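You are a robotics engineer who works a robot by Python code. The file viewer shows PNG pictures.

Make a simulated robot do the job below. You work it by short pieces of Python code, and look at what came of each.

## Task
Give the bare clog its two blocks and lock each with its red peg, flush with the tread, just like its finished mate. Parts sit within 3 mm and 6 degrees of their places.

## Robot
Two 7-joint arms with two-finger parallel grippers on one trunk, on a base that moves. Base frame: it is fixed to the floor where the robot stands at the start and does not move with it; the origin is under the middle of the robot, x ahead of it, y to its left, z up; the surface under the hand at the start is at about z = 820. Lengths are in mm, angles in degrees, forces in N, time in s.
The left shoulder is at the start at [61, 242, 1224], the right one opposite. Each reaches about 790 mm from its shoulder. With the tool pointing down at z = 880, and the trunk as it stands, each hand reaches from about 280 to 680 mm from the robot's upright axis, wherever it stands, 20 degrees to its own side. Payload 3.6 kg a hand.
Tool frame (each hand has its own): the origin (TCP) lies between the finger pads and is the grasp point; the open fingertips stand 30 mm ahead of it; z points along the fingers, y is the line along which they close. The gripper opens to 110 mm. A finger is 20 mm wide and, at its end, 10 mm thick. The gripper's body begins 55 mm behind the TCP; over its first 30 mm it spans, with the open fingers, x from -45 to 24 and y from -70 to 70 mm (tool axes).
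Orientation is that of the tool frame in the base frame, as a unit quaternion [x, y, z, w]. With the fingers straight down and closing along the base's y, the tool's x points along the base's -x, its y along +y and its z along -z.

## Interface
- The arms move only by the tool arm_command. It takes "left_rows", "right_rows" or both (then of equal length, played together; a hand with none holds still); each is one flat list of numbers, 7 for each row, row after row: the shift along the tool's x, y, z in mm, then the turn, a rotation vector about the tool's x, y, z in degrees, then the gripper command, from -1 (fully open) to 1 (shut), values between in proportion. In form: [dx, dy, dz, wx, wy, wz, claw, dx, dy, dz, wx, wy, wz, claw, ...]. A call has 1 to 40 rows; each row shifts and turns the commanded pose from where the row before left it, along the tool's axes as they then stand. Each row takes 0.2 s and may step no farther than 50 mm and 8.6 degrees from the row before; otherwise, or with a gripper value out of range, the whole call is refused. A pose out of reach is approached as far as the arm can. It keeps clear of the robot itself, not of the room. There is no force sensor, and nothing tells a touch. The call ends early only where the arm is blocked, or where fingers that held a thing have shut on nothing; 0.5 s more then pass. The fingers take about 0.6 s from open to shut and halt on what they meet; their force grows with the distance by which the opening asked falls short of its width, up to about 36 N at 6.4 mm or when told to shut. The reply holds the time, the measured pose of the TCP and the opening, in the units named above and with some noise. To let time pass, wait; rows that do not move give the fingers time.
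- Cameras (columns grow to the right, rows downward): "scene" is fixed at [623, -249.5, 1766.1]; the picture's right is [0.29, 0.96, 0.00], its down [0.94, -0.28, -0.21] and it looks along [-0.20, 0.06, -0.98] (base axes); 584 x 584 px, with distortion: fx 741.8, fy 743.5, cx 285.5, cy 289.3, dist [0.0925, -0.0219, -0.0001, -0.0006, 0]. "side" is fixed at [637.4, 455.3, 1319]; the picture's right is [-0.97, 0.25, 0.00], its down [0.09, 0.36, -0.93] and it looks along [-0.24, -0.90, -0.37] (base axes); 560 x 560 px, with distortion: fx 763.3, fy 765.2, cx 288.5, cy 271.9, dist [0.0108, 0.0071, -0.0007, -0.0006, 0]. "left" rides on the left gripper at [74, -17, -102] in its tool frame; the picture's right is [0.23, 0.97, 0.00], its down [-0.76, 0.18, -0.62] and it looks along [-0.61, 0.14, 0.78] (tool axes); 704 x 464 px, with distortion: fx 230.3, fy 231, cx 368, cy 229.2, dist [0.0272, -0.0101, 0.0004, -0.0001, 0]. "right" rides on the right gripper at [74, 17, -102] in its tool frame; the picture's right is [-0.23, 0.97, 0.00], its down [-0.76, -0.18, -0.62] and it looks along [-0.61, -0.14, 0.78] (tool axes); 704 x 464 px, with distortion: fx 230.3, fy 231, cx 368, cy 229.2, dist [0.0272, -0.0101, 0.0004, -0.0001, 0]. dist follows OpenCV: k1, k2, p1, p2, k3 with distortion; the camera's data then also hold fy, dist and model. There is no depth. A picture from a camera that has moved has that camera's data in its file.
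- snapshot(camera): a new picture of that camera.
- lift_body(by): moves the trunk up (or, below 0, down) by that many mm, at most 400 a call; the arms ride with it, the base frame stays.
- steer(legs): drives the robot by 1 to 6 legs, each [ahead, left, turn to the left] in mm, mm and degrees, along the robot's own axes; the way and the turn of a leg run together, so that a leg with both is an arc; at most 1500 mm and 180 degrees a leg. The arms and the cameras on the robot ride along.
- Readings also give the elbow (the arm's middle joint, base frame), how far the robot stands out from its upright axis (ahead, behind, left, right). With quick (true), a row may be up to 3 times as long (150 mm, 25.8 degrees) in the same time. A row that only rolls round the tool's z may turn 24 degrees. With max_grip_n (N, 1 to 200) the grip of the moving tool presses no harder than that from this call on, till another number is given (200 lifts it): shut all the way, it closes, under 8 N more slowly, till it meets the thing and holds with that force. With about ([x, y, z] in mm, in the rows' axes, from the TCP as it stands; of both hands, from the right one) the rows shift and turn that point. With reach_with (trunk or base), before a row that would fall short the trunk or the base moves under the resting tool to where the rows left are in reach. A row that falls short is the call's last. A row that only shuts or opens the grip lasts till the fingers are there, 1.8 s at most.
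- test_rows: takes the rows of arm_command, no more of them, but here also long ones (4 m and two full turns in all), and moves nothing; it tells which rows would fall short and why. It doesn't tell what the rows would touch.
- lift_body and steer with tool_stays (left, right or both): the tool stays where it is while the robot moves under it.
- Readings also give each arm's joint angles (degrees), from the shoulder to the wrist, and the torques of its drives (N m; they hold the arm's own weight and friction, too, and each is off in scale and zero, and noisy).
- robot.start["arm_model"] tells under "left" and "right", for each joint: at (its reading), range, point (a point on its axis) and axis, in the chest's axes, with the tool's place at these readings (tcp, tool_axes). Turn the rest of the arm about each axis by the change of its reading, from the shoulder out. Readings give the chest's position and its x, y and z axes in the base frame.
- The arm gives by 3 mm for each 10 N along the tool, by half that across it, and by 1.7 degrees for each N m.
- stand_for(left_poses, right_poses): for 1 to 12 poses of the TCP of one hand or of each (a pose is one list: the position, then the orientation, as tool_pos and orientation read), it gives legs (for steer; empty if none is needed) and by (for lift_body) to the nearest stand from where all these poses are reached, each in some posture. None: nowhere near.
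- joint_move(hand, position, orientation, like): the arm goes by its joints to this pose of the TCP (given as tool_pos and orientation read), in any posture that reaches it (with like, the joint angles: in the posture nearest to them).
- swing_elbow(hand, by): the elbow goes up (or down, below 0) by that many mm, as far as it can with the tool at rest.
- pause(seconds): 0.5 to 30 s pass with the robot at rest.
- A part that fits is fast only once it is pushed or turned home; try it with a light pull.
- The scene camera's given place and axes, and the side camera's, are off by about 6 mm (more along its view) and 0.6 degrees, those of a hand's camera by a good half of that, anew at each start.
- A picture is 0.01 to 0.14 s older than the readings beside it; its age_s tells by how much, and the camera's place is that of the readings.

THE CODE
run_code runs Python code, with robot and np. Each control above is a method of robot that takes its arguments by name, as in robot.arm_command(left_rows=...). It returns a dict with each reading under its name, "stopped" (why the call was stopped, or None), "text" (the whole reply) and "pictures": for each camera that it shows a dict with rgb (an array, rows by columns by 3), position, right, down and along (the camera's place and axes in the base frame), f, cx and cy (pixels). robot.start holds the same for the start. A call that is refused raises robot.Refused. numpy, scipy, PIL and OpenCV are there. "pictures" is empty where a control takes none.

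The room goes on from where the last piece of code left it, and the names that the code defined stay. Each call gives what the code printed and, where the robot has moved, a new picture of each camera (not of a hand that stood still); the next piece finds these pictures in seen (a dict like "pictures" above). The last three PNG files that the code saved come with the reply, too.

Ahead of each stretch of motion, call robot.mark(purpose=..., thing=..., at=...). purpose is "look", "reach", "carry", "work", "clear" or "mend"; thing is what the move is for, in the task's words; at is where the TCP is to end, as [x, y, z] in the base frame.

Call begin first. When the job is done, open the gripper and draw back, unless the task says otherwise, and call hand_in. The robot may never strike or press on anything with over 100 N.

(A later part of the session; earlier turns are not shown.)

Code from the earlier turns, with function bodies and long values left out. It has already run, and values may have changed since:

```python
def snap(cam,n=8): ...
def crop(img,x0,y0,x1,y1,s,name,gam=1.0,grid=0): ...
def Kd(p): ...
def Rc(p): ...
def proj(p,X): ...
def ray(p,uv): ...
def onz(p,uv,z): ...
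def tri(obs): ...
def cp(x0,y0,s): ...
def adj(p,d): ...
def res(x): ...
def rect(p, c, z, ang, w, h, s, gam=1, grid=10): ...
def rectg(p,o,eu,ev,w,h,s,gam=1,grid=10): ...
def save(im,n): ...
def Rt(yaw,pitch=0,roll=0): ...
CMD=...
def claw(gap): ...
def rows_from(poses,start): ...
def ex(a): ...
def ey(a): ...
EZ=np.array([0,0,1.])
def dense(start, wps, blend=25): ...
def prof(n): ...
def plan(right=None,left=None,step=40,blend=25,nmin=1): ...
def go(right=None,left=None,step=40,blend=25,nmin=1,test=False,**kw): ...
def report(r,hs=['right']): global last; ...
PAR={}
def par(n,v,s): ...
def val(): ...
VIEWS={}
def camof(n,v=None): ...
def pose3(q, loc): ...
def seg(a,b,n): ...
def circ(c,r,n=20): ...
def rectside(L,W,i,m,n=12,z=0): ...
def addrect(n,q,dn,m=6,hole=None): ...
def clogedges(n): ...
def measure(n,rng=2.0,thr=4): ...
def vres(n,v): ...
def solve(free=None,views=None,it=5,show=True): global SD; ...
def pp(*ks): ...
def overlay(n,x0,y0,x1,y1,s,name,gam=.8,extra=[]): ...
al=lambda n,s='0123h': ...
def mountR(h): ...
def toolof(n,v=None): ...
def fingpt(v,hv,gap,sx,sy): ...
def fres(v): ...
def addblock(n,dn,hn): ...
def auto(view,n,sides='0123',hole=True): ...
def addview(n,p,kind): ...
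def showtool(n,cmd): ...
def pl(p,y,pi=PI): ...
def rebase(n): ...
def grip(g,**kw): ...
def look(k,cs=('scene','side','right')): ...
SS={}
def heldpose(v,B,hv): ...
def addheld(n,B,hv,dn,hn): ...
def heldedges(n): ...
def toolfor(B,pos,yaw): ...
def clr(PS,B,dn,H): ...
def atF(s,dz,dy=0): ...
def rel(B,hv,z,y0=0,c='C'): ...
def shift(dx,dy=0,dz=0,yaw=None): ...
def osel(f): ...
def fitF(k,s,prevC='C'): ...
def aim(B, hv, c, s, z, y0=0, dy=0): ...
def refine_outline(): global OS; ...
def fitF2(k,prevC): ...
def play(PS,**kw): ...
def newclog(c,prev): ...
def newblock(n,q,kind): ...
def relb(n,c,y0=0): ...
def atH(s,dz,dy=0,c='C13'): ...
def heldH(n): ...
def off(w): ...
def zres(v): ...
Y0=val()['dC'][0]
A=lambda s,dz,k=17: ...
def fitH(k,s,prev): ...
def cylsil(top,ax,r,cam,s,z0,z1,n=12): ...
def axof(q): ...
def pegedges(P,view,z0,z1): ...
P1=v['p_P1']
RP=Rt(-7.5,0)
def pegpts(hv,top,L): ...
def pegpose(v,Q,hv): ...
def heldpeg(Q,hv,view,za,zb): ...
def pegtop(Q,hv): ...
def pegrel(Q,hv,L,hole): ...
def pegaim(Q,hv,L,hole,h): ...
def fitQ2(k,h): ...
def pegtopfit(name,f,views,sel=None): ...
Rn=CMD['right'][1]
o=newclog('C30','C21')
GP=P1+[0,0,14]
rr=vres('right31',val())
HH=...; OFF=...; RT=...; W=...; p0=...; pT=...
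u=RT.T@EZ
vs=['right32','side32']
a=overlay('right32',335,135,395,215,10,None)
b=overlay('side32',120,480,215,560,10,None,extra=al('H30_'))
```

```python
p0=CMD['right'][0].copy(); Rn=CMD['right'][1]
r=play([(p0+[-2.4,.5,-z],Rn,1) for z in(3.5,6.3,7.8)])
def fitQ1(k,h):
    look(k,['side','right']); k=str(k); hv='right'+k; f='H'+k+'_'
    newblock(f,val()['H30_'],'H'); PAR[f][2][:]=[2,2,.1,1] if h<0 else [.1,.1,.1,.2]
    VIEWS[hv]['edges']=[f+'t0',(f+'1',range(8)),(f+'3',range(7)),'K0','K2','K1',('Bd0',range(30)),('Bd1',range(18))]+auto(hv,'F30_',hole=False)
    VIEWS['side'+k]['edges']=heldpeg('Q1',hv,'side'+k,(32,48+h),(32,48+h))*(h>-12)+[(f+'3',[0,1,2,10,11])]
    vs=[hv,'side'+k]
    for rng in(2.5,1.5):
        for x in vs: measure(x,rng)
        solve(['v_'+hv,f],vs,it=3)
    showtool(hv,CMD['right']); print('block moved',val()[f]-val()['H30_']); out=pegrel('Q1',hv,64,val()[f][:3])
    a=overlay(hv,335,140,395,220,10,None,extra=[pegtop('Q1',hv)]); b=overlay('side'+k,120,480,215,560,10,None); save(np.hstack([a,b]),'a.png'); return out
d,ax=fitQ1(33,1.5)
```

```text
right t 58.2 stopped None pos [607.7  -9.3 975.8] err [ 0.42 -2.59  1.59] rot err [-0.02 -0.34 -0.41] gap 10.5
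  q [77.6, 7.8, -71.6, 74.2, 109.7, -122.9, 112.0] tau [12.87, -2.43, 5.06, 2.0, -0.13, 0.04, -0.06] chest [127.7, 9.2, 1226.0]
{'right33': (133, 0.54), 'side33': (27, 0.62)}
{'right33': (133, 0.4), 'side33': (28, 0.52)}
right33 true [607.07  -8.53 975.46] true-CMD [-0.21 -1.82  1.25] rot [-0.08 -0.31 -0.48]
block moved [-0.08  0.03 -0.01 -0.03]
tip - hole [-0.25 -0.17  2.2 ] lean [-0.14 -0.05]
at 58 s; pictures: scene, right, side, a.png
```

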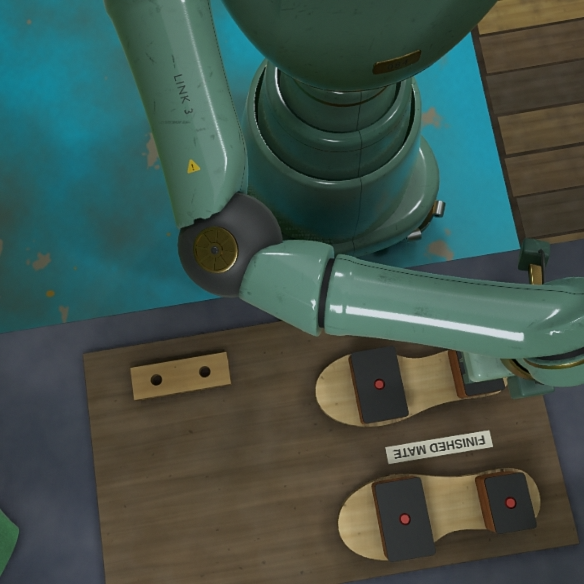

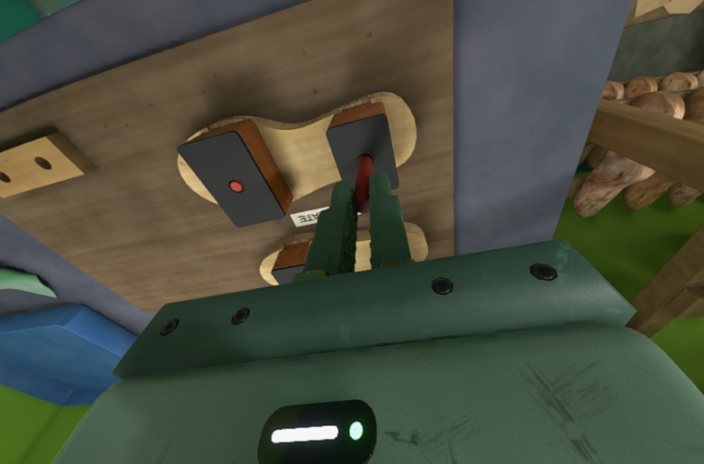

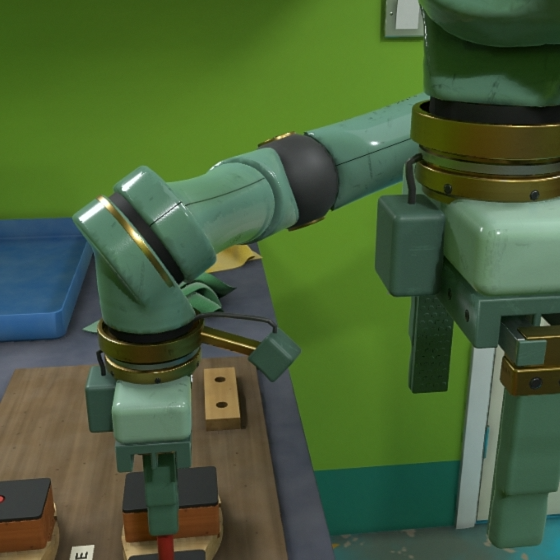

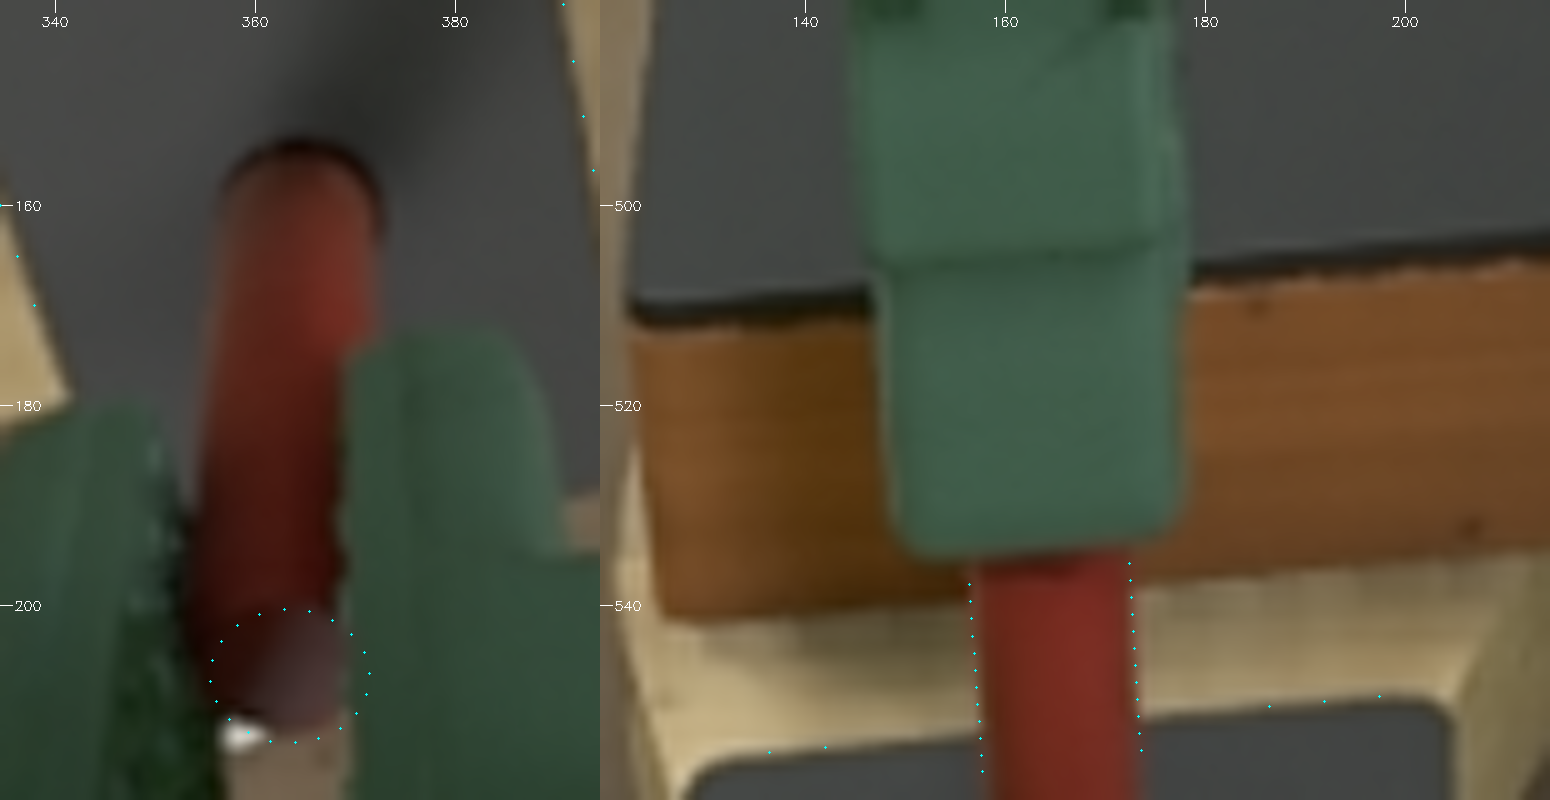

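```python
p0=CMD['right'][0].copy(); Rn=CMD['right'][1]
r=play([(p0+[0,0,-z],Rn,1) for z in(2,5,8,11)])
d,ax=fitQ1(34,-8)
if d[2]<-7:
    t,ax=pegpose(val(),'Q1','right34'); e=(t-64*ax-HH)[:2]; print(e)
    p0=CMD['right'][0].copy(); dz=toolof('right34')[0][2]-929.8
    r=go(right=[(p0+np.r_[-.5*e,-6],Rn,1),(p0+np.r_[-.5*e,-dz],Rn,1)],step=7.5,blend=0)
    d,ax=fitQ1(35,-43)
```

```text
right t 59.4 stopped None pos [607.5  -9.1 963. ] err [ 0.22 -2.39 -0.21] rot err [-0.01 -0.23 -0.41] gap 10.5
  q [76.4, 7.6, -71.6, 73.4, 107.7, -121.6, 110.6] tau [12.88, -1.92, 5.17, 2.09, -0.13, -0.01, -0.1] chest [127.7, 9.3, 1226.0]
{'right34': (109, 0.58), 'side34': (17, 0.74)}
{'right34': (128, 0.41), 'side34': (24, 0.28)}
right34 true [607.43  -8.21 964.43] true-CMD [ 0.15 -1.49  1.22] rot [-0.08 -0.28 -0.47]
block moved [-0.32  0.04  0.   -0.2 ]
tip - hole [ 0.33  0.15 -8.85] lean [-0.12 -0.05]
[0.   0.19]
right t 61.0 stopped None pos [607.7  -8.7 928. ] err [ 0.42 -1.89 -0.58] rot err [-0.01 -0.23 -0.41] gap 10.5
  q [72.6, 7.0, -72.0, 71.4, 101.8, -117.3, 106.5] tau [12.96, -2.89, 4.97, 2.23, -0.14, 0.01, -0.08] chest [127.7, 9.3, 1226.0]
{'right35': (106, 0.55), 'side35': (5, 0.15)}
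{'right35': (110, 0.32), 'side35': (5, 0.18)}
right35 true [607.84  -8.77 929.25] true-CMD [ 0.56 -1.96  0.67] rot [-0.09 -0.08 -0.57]
block moved [-0.21 -0.48 -0.01 -0.27]
tip - hole [  0.35   0.09 -44.02] lean [ 0.08 -0.04]
at 61 s; pictures: scene, right, side, a.png
```

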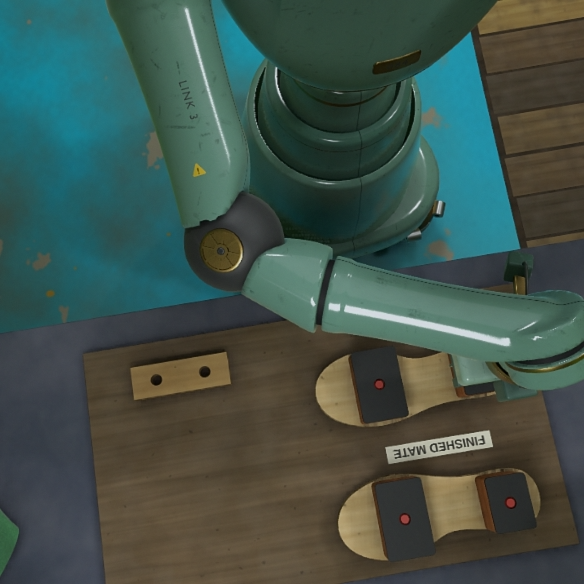

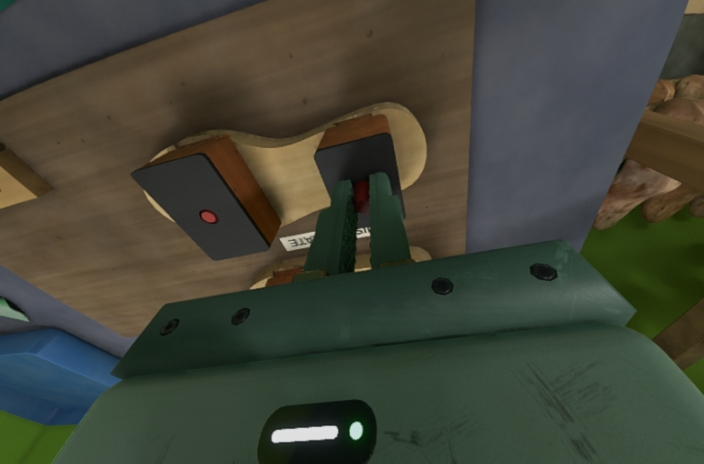

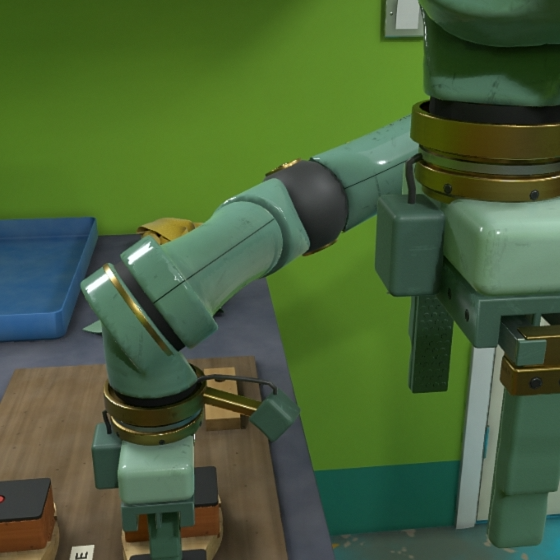

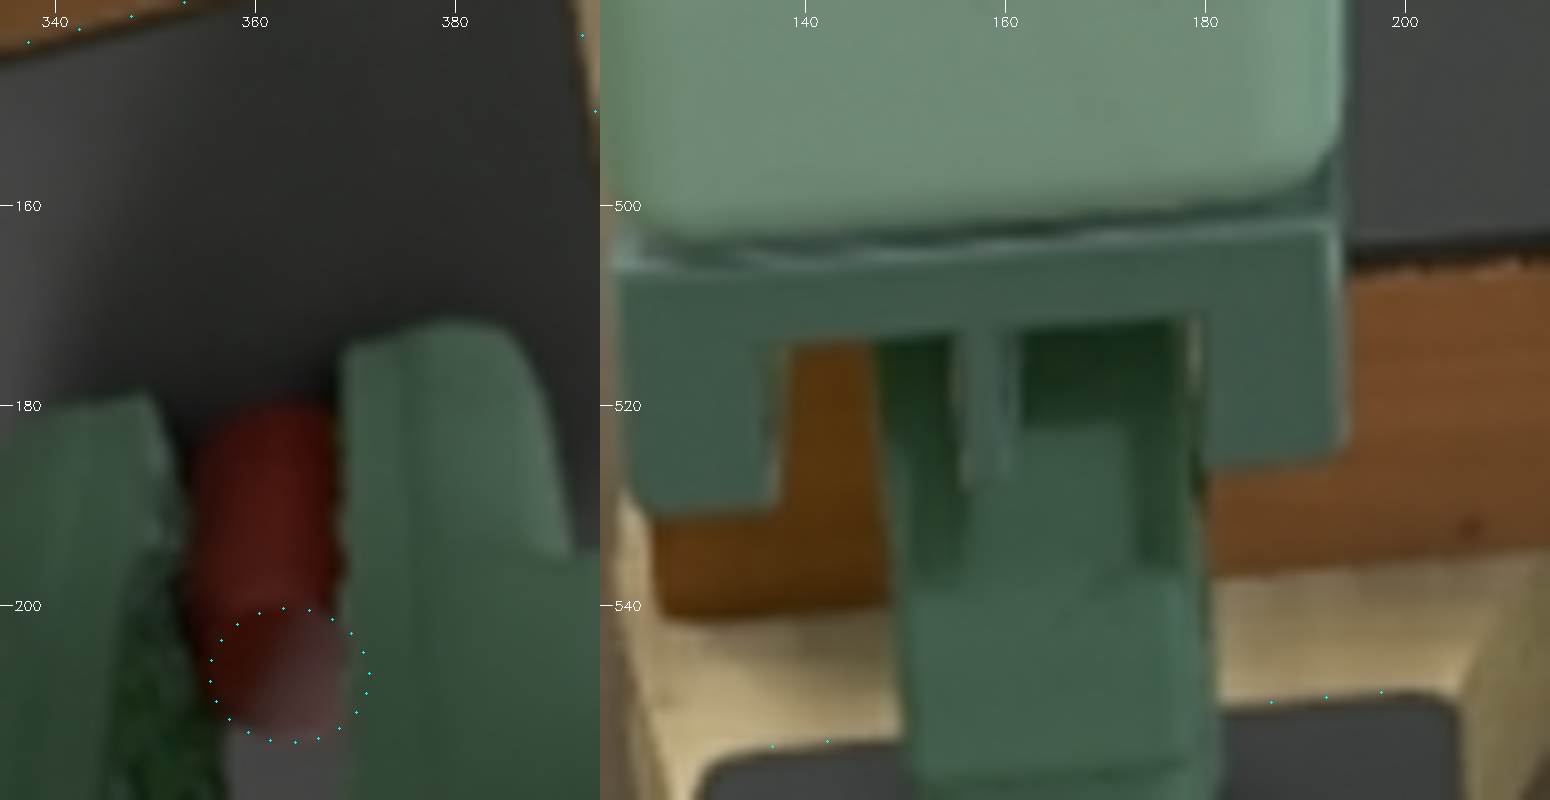

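```python
r=grip(claw(26))
look(36,['side','right'])
f='H36_'; newblock(f,val()['H35_'],'H'); PAR[f][2][2]=.1
VIEWS['right36']['edges']=[f+'t0',(f+'1',range(6)),(f+'3',range(4)),f+'h','K1',('Bd0',range(30)),('Bd1',range(18))]+auto('right36','F30_',hole=False)
for rng in(2.,1.2): measure('right36',rng); solve(['v_right36',f],['right36'],it=3)
showtool('right36',CMD['right']); pp(f)
crop(SS[36]['right']['rgbf'],320,140,410,240,9,'a.png',.6,10)
```

```text
right t 61.6 stopped None pos [607.3  -8.2 928.4] err [ 0.02 -1.39 -0.18] rot err [-0.01 -0.23 -0.41] gap 25.4
  q [72.6, 7.0, -72.0, 71.5, 101.9, -117.3, 106.7] tau [13.37, -2.73, 4.84, 2.44, -0.06, -0.03, -0.06] chest [127.7, 9.2, 1226.0]
{'right36': (107, 0.56)}
{'right36': (110, 0.33)}
right36 true [607.64  -8.36 928.99] true-CMD [ 0.37 -1.55  0.41] rot [-0.07 -0.03 -0.6 ]
H36_ [608.64  -8.88 895.99  -7.53] +- [0.18 0.17 0.1  0.37]
at 62 s; pictures: scene, right, side, a.png
```

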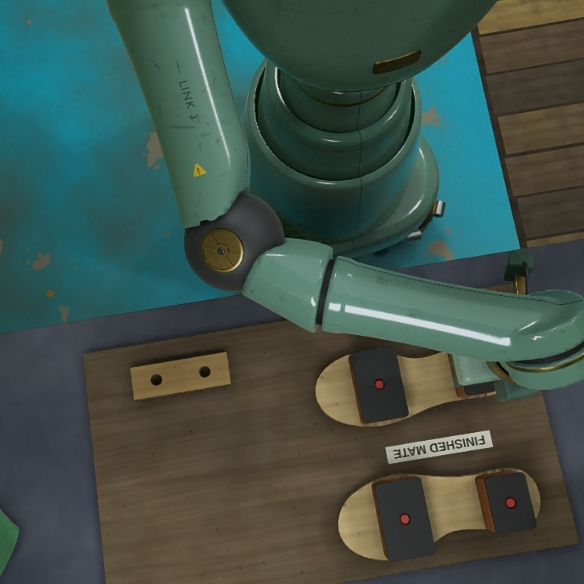

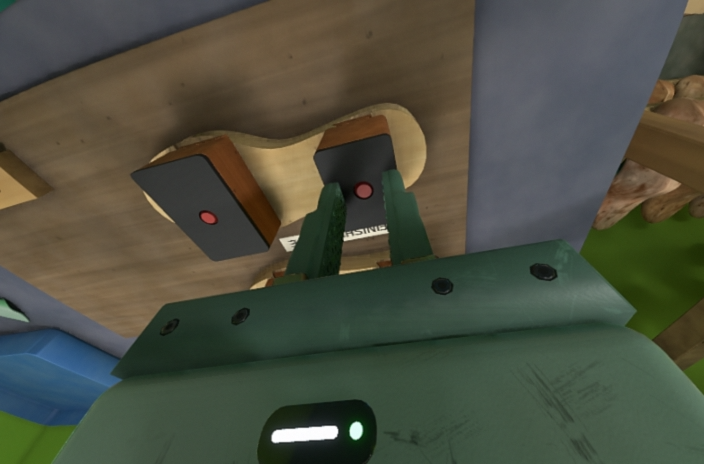

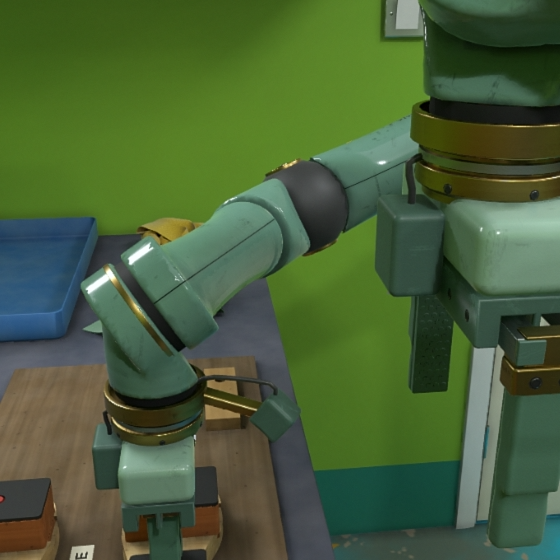

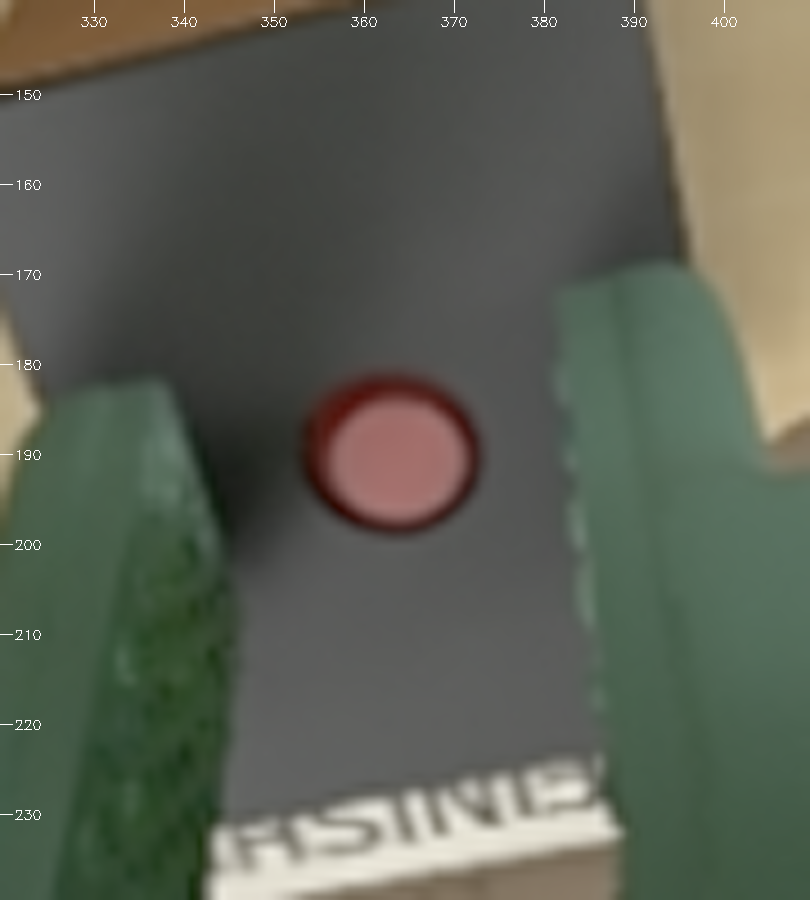

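```python
p0=CMD['right'][0].copy(); Rn=CMD['right'][1]
END=np.array([520,-230,1060.])
go(right=[(p0+[0,0,50],Rn,1),(END,RP,-1)],test=True)
robot.mark(purpose='work',thing='long red peg',at=[608.6,-8.9,926.5])
e=np.array([.6,-.3,0])
r=play([(p0+e+[0,0,2],Rn,claw(20)),(p0+e+[0,0,2],Rn,1),(p0+e+[0,0,-1.5],Rn,1),(p0+e+[0,0,-4.3],Rn,1),(p0+e+[0,0,-6.4],Rn,1)])
look(37,['right'])
VIEWS['right37']['edges']=[f+'t0',(f+'1',range(6)),(f+'3',range(4)),'K1',('Bd0',range(30)),('Bd1',range(18))]+auto('right37','F30_',hole=False)
for rng in(2.5,1.5): measure('right37',rng); solve(['v_right37'],['right37'],it=3)
showtool('right37',CMD['right'])
robot.mark(purpose='clear',thing='clog',at=[float(x) for x in END])
r=go(right=[(p0+[0,0,45],Rn,1),(END,RP,-1)],step=38,blend=22)
look(38,['scene','side','right','left'])
o=newclog('C38','C30'); newblock('F38_',val()['F30_'],'F'); newblock('H38_',val()['H36_'],'H'); PAR['H38_'][2][2]=1; PAR['F38_'][2][2]=1
VIEWS['scene38']['edges']=auto('scene38','F38_',hole=False)+auto('scene38','H38_',hole=False)+[o(lambda x,y:abs(y-3)>36 and not 90<y<158)]
VIEWS['side38']['edges']=auto('side38','F38_',hole=False)+['H38_3']
VIEWS['right38']['edges']=['K0','K1','K2','K3']+auto('right38','H38_',hole=False)
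VIEWS['left38']['edges']=auto('left38','F38_',hole=False)+['F38_b1']
vs=['scene38','side38','right38','left38']
for rng in(3,1.5):
    for x in vs: measure(x,rng)
    solve(['C38','F38_','H38_','v_right38','v_left38'],vs,it=3)
print('clog moved',val()['C38']-val()['C']);relb('F38_','C38'); relb('H38_','C38',Y0)
pegtopfit('T38F','F38_',['scene38','side38','left38']); pegtopfit('T38H','H38_',['scene38','right38'])
crop(SS[38]['right']['rgbf'],400,60,660,240,5,'a.png',.8); crop(SS[38]['scene']['rgbf'],300,320,550,570,4,'b.png',.8)
```

```text
10 every row is in reach
right t 62.8 stopped None pos [607.6  -8.3 926.2] err [-0.28 -1.19  4.02] rot err [-0.01 -0.23 -0.3 ] gap 0.1
  q [72.4, 6.8, -71.9, 70.7, 101.4, -116.9, 105.8] tau [9.91, -2.43, 3.04, 1.19, -0.26, 0.19, -0.11] chest [127.3, 9.3, 1226.1]
{'right37': (91, 0.62)}
{'right37': (100, 0.3)}
right37 true [608.41  -9.17 927.04] true-CMD [ 0.54 -2.06  4.87] rot [-0.02 -0.07 -0.55]
right t 65.4 stopped None pos [ 520.  -232.1 1060. ] err [ 0.  -2.1  0. ] rot err [ 0.21 -0.24 -0.3 ] gap 109.9
  q [82.8, 52.1, -67.8, 115.1, 133.9, -130.1, 115.8] tau [10.42, 1.31, 5.36, 0.55, 0.04, -0.1, -0.01] chest [127.5, 8.2, 1226.5]
{'scene38': (137, 0.58), 'side38': (60, 0.29), 'right38': (96, 0.21), 'left38': (59, 0.66)}
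{'scene38': (125, 0.21), 'side38': (60, 0.29), 'right38': (96, 0.21), 'left38': (59, 0.64)}
clog moved [ 3.67 -0.05  0.    0.51]
F38_ [ 592.94 -125.02  886.06   -7.43] rel clog [-0.62  0.25 35.76 -0.07]
H38_ [607.84  -8.75 895.99  -7.38] rel clog [-0.74 -0.28 45.69 -0.02]
T38F [ 0.16 -0.17  0.01  4.56] +- [0.11 0.13 0.17 0.08]
T38H [0.42 0.15 0.28 4.52] +- [0.13 0.16 0.29 0.09]
at 65 s; pictures: scene, right, side, a.png, b.png
```

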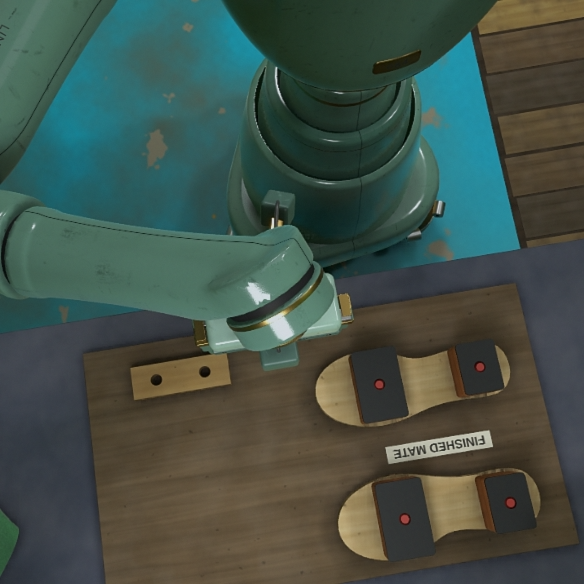

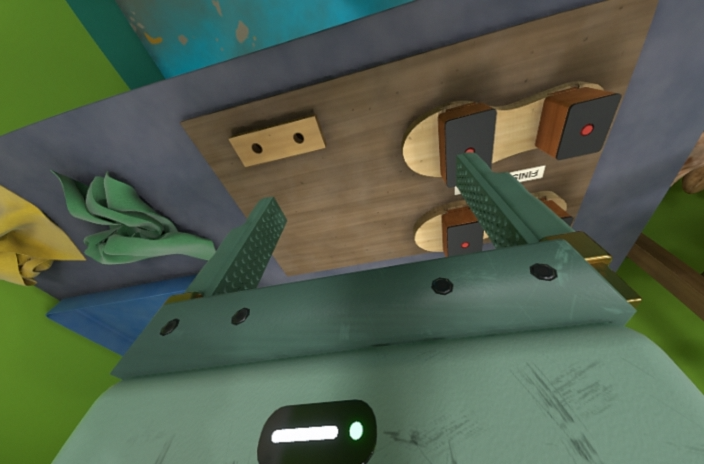

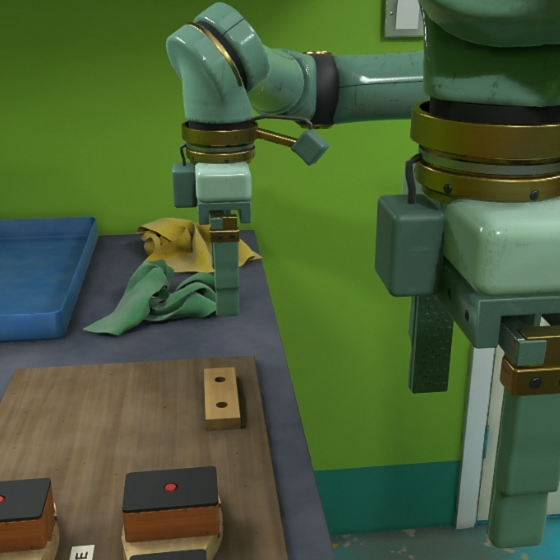

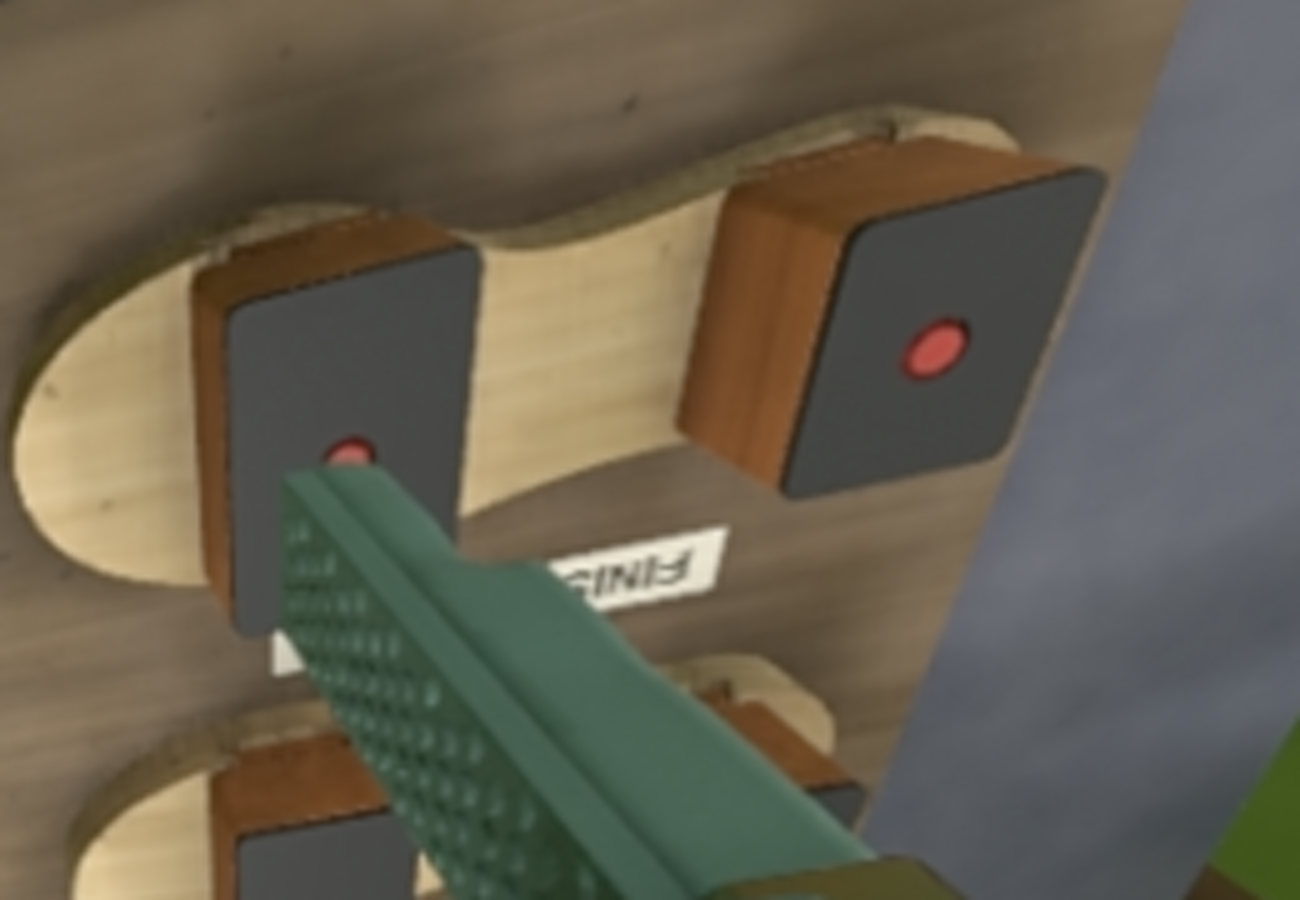

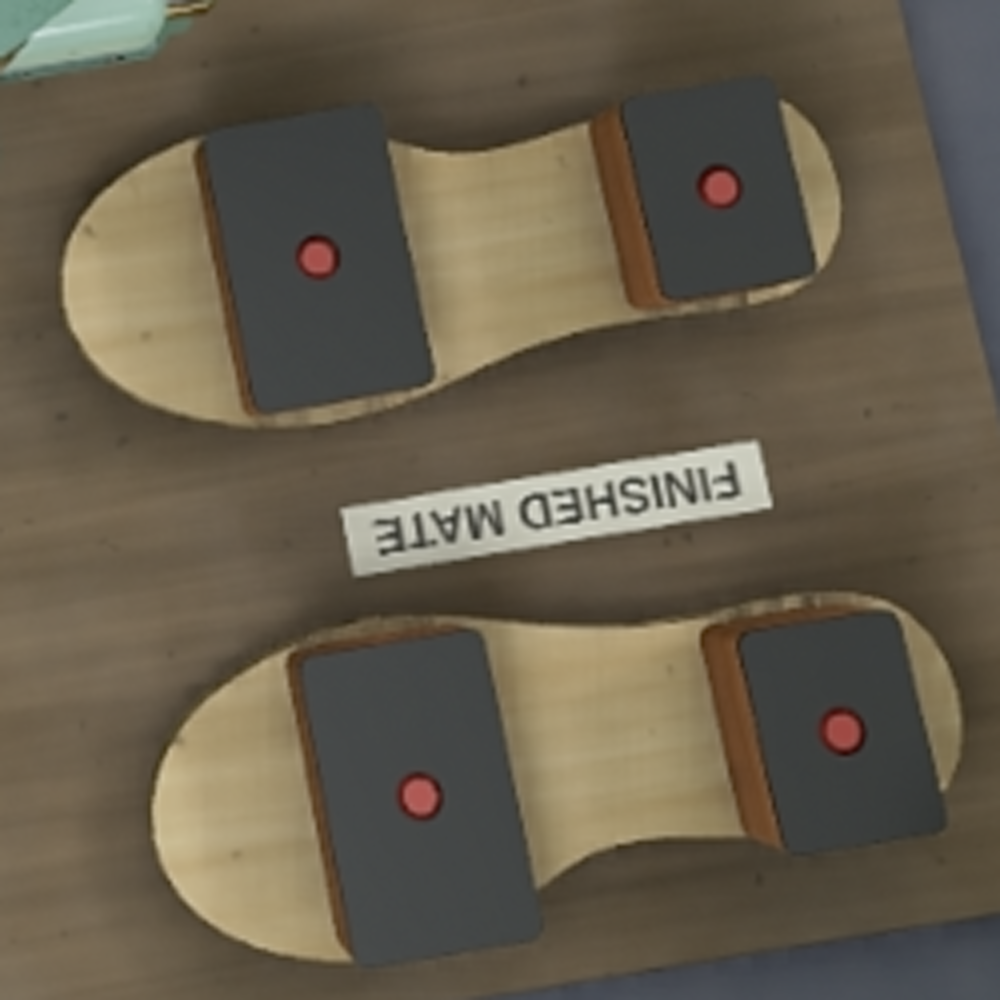

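Request:
hand_in()

```text
Handed in.
```

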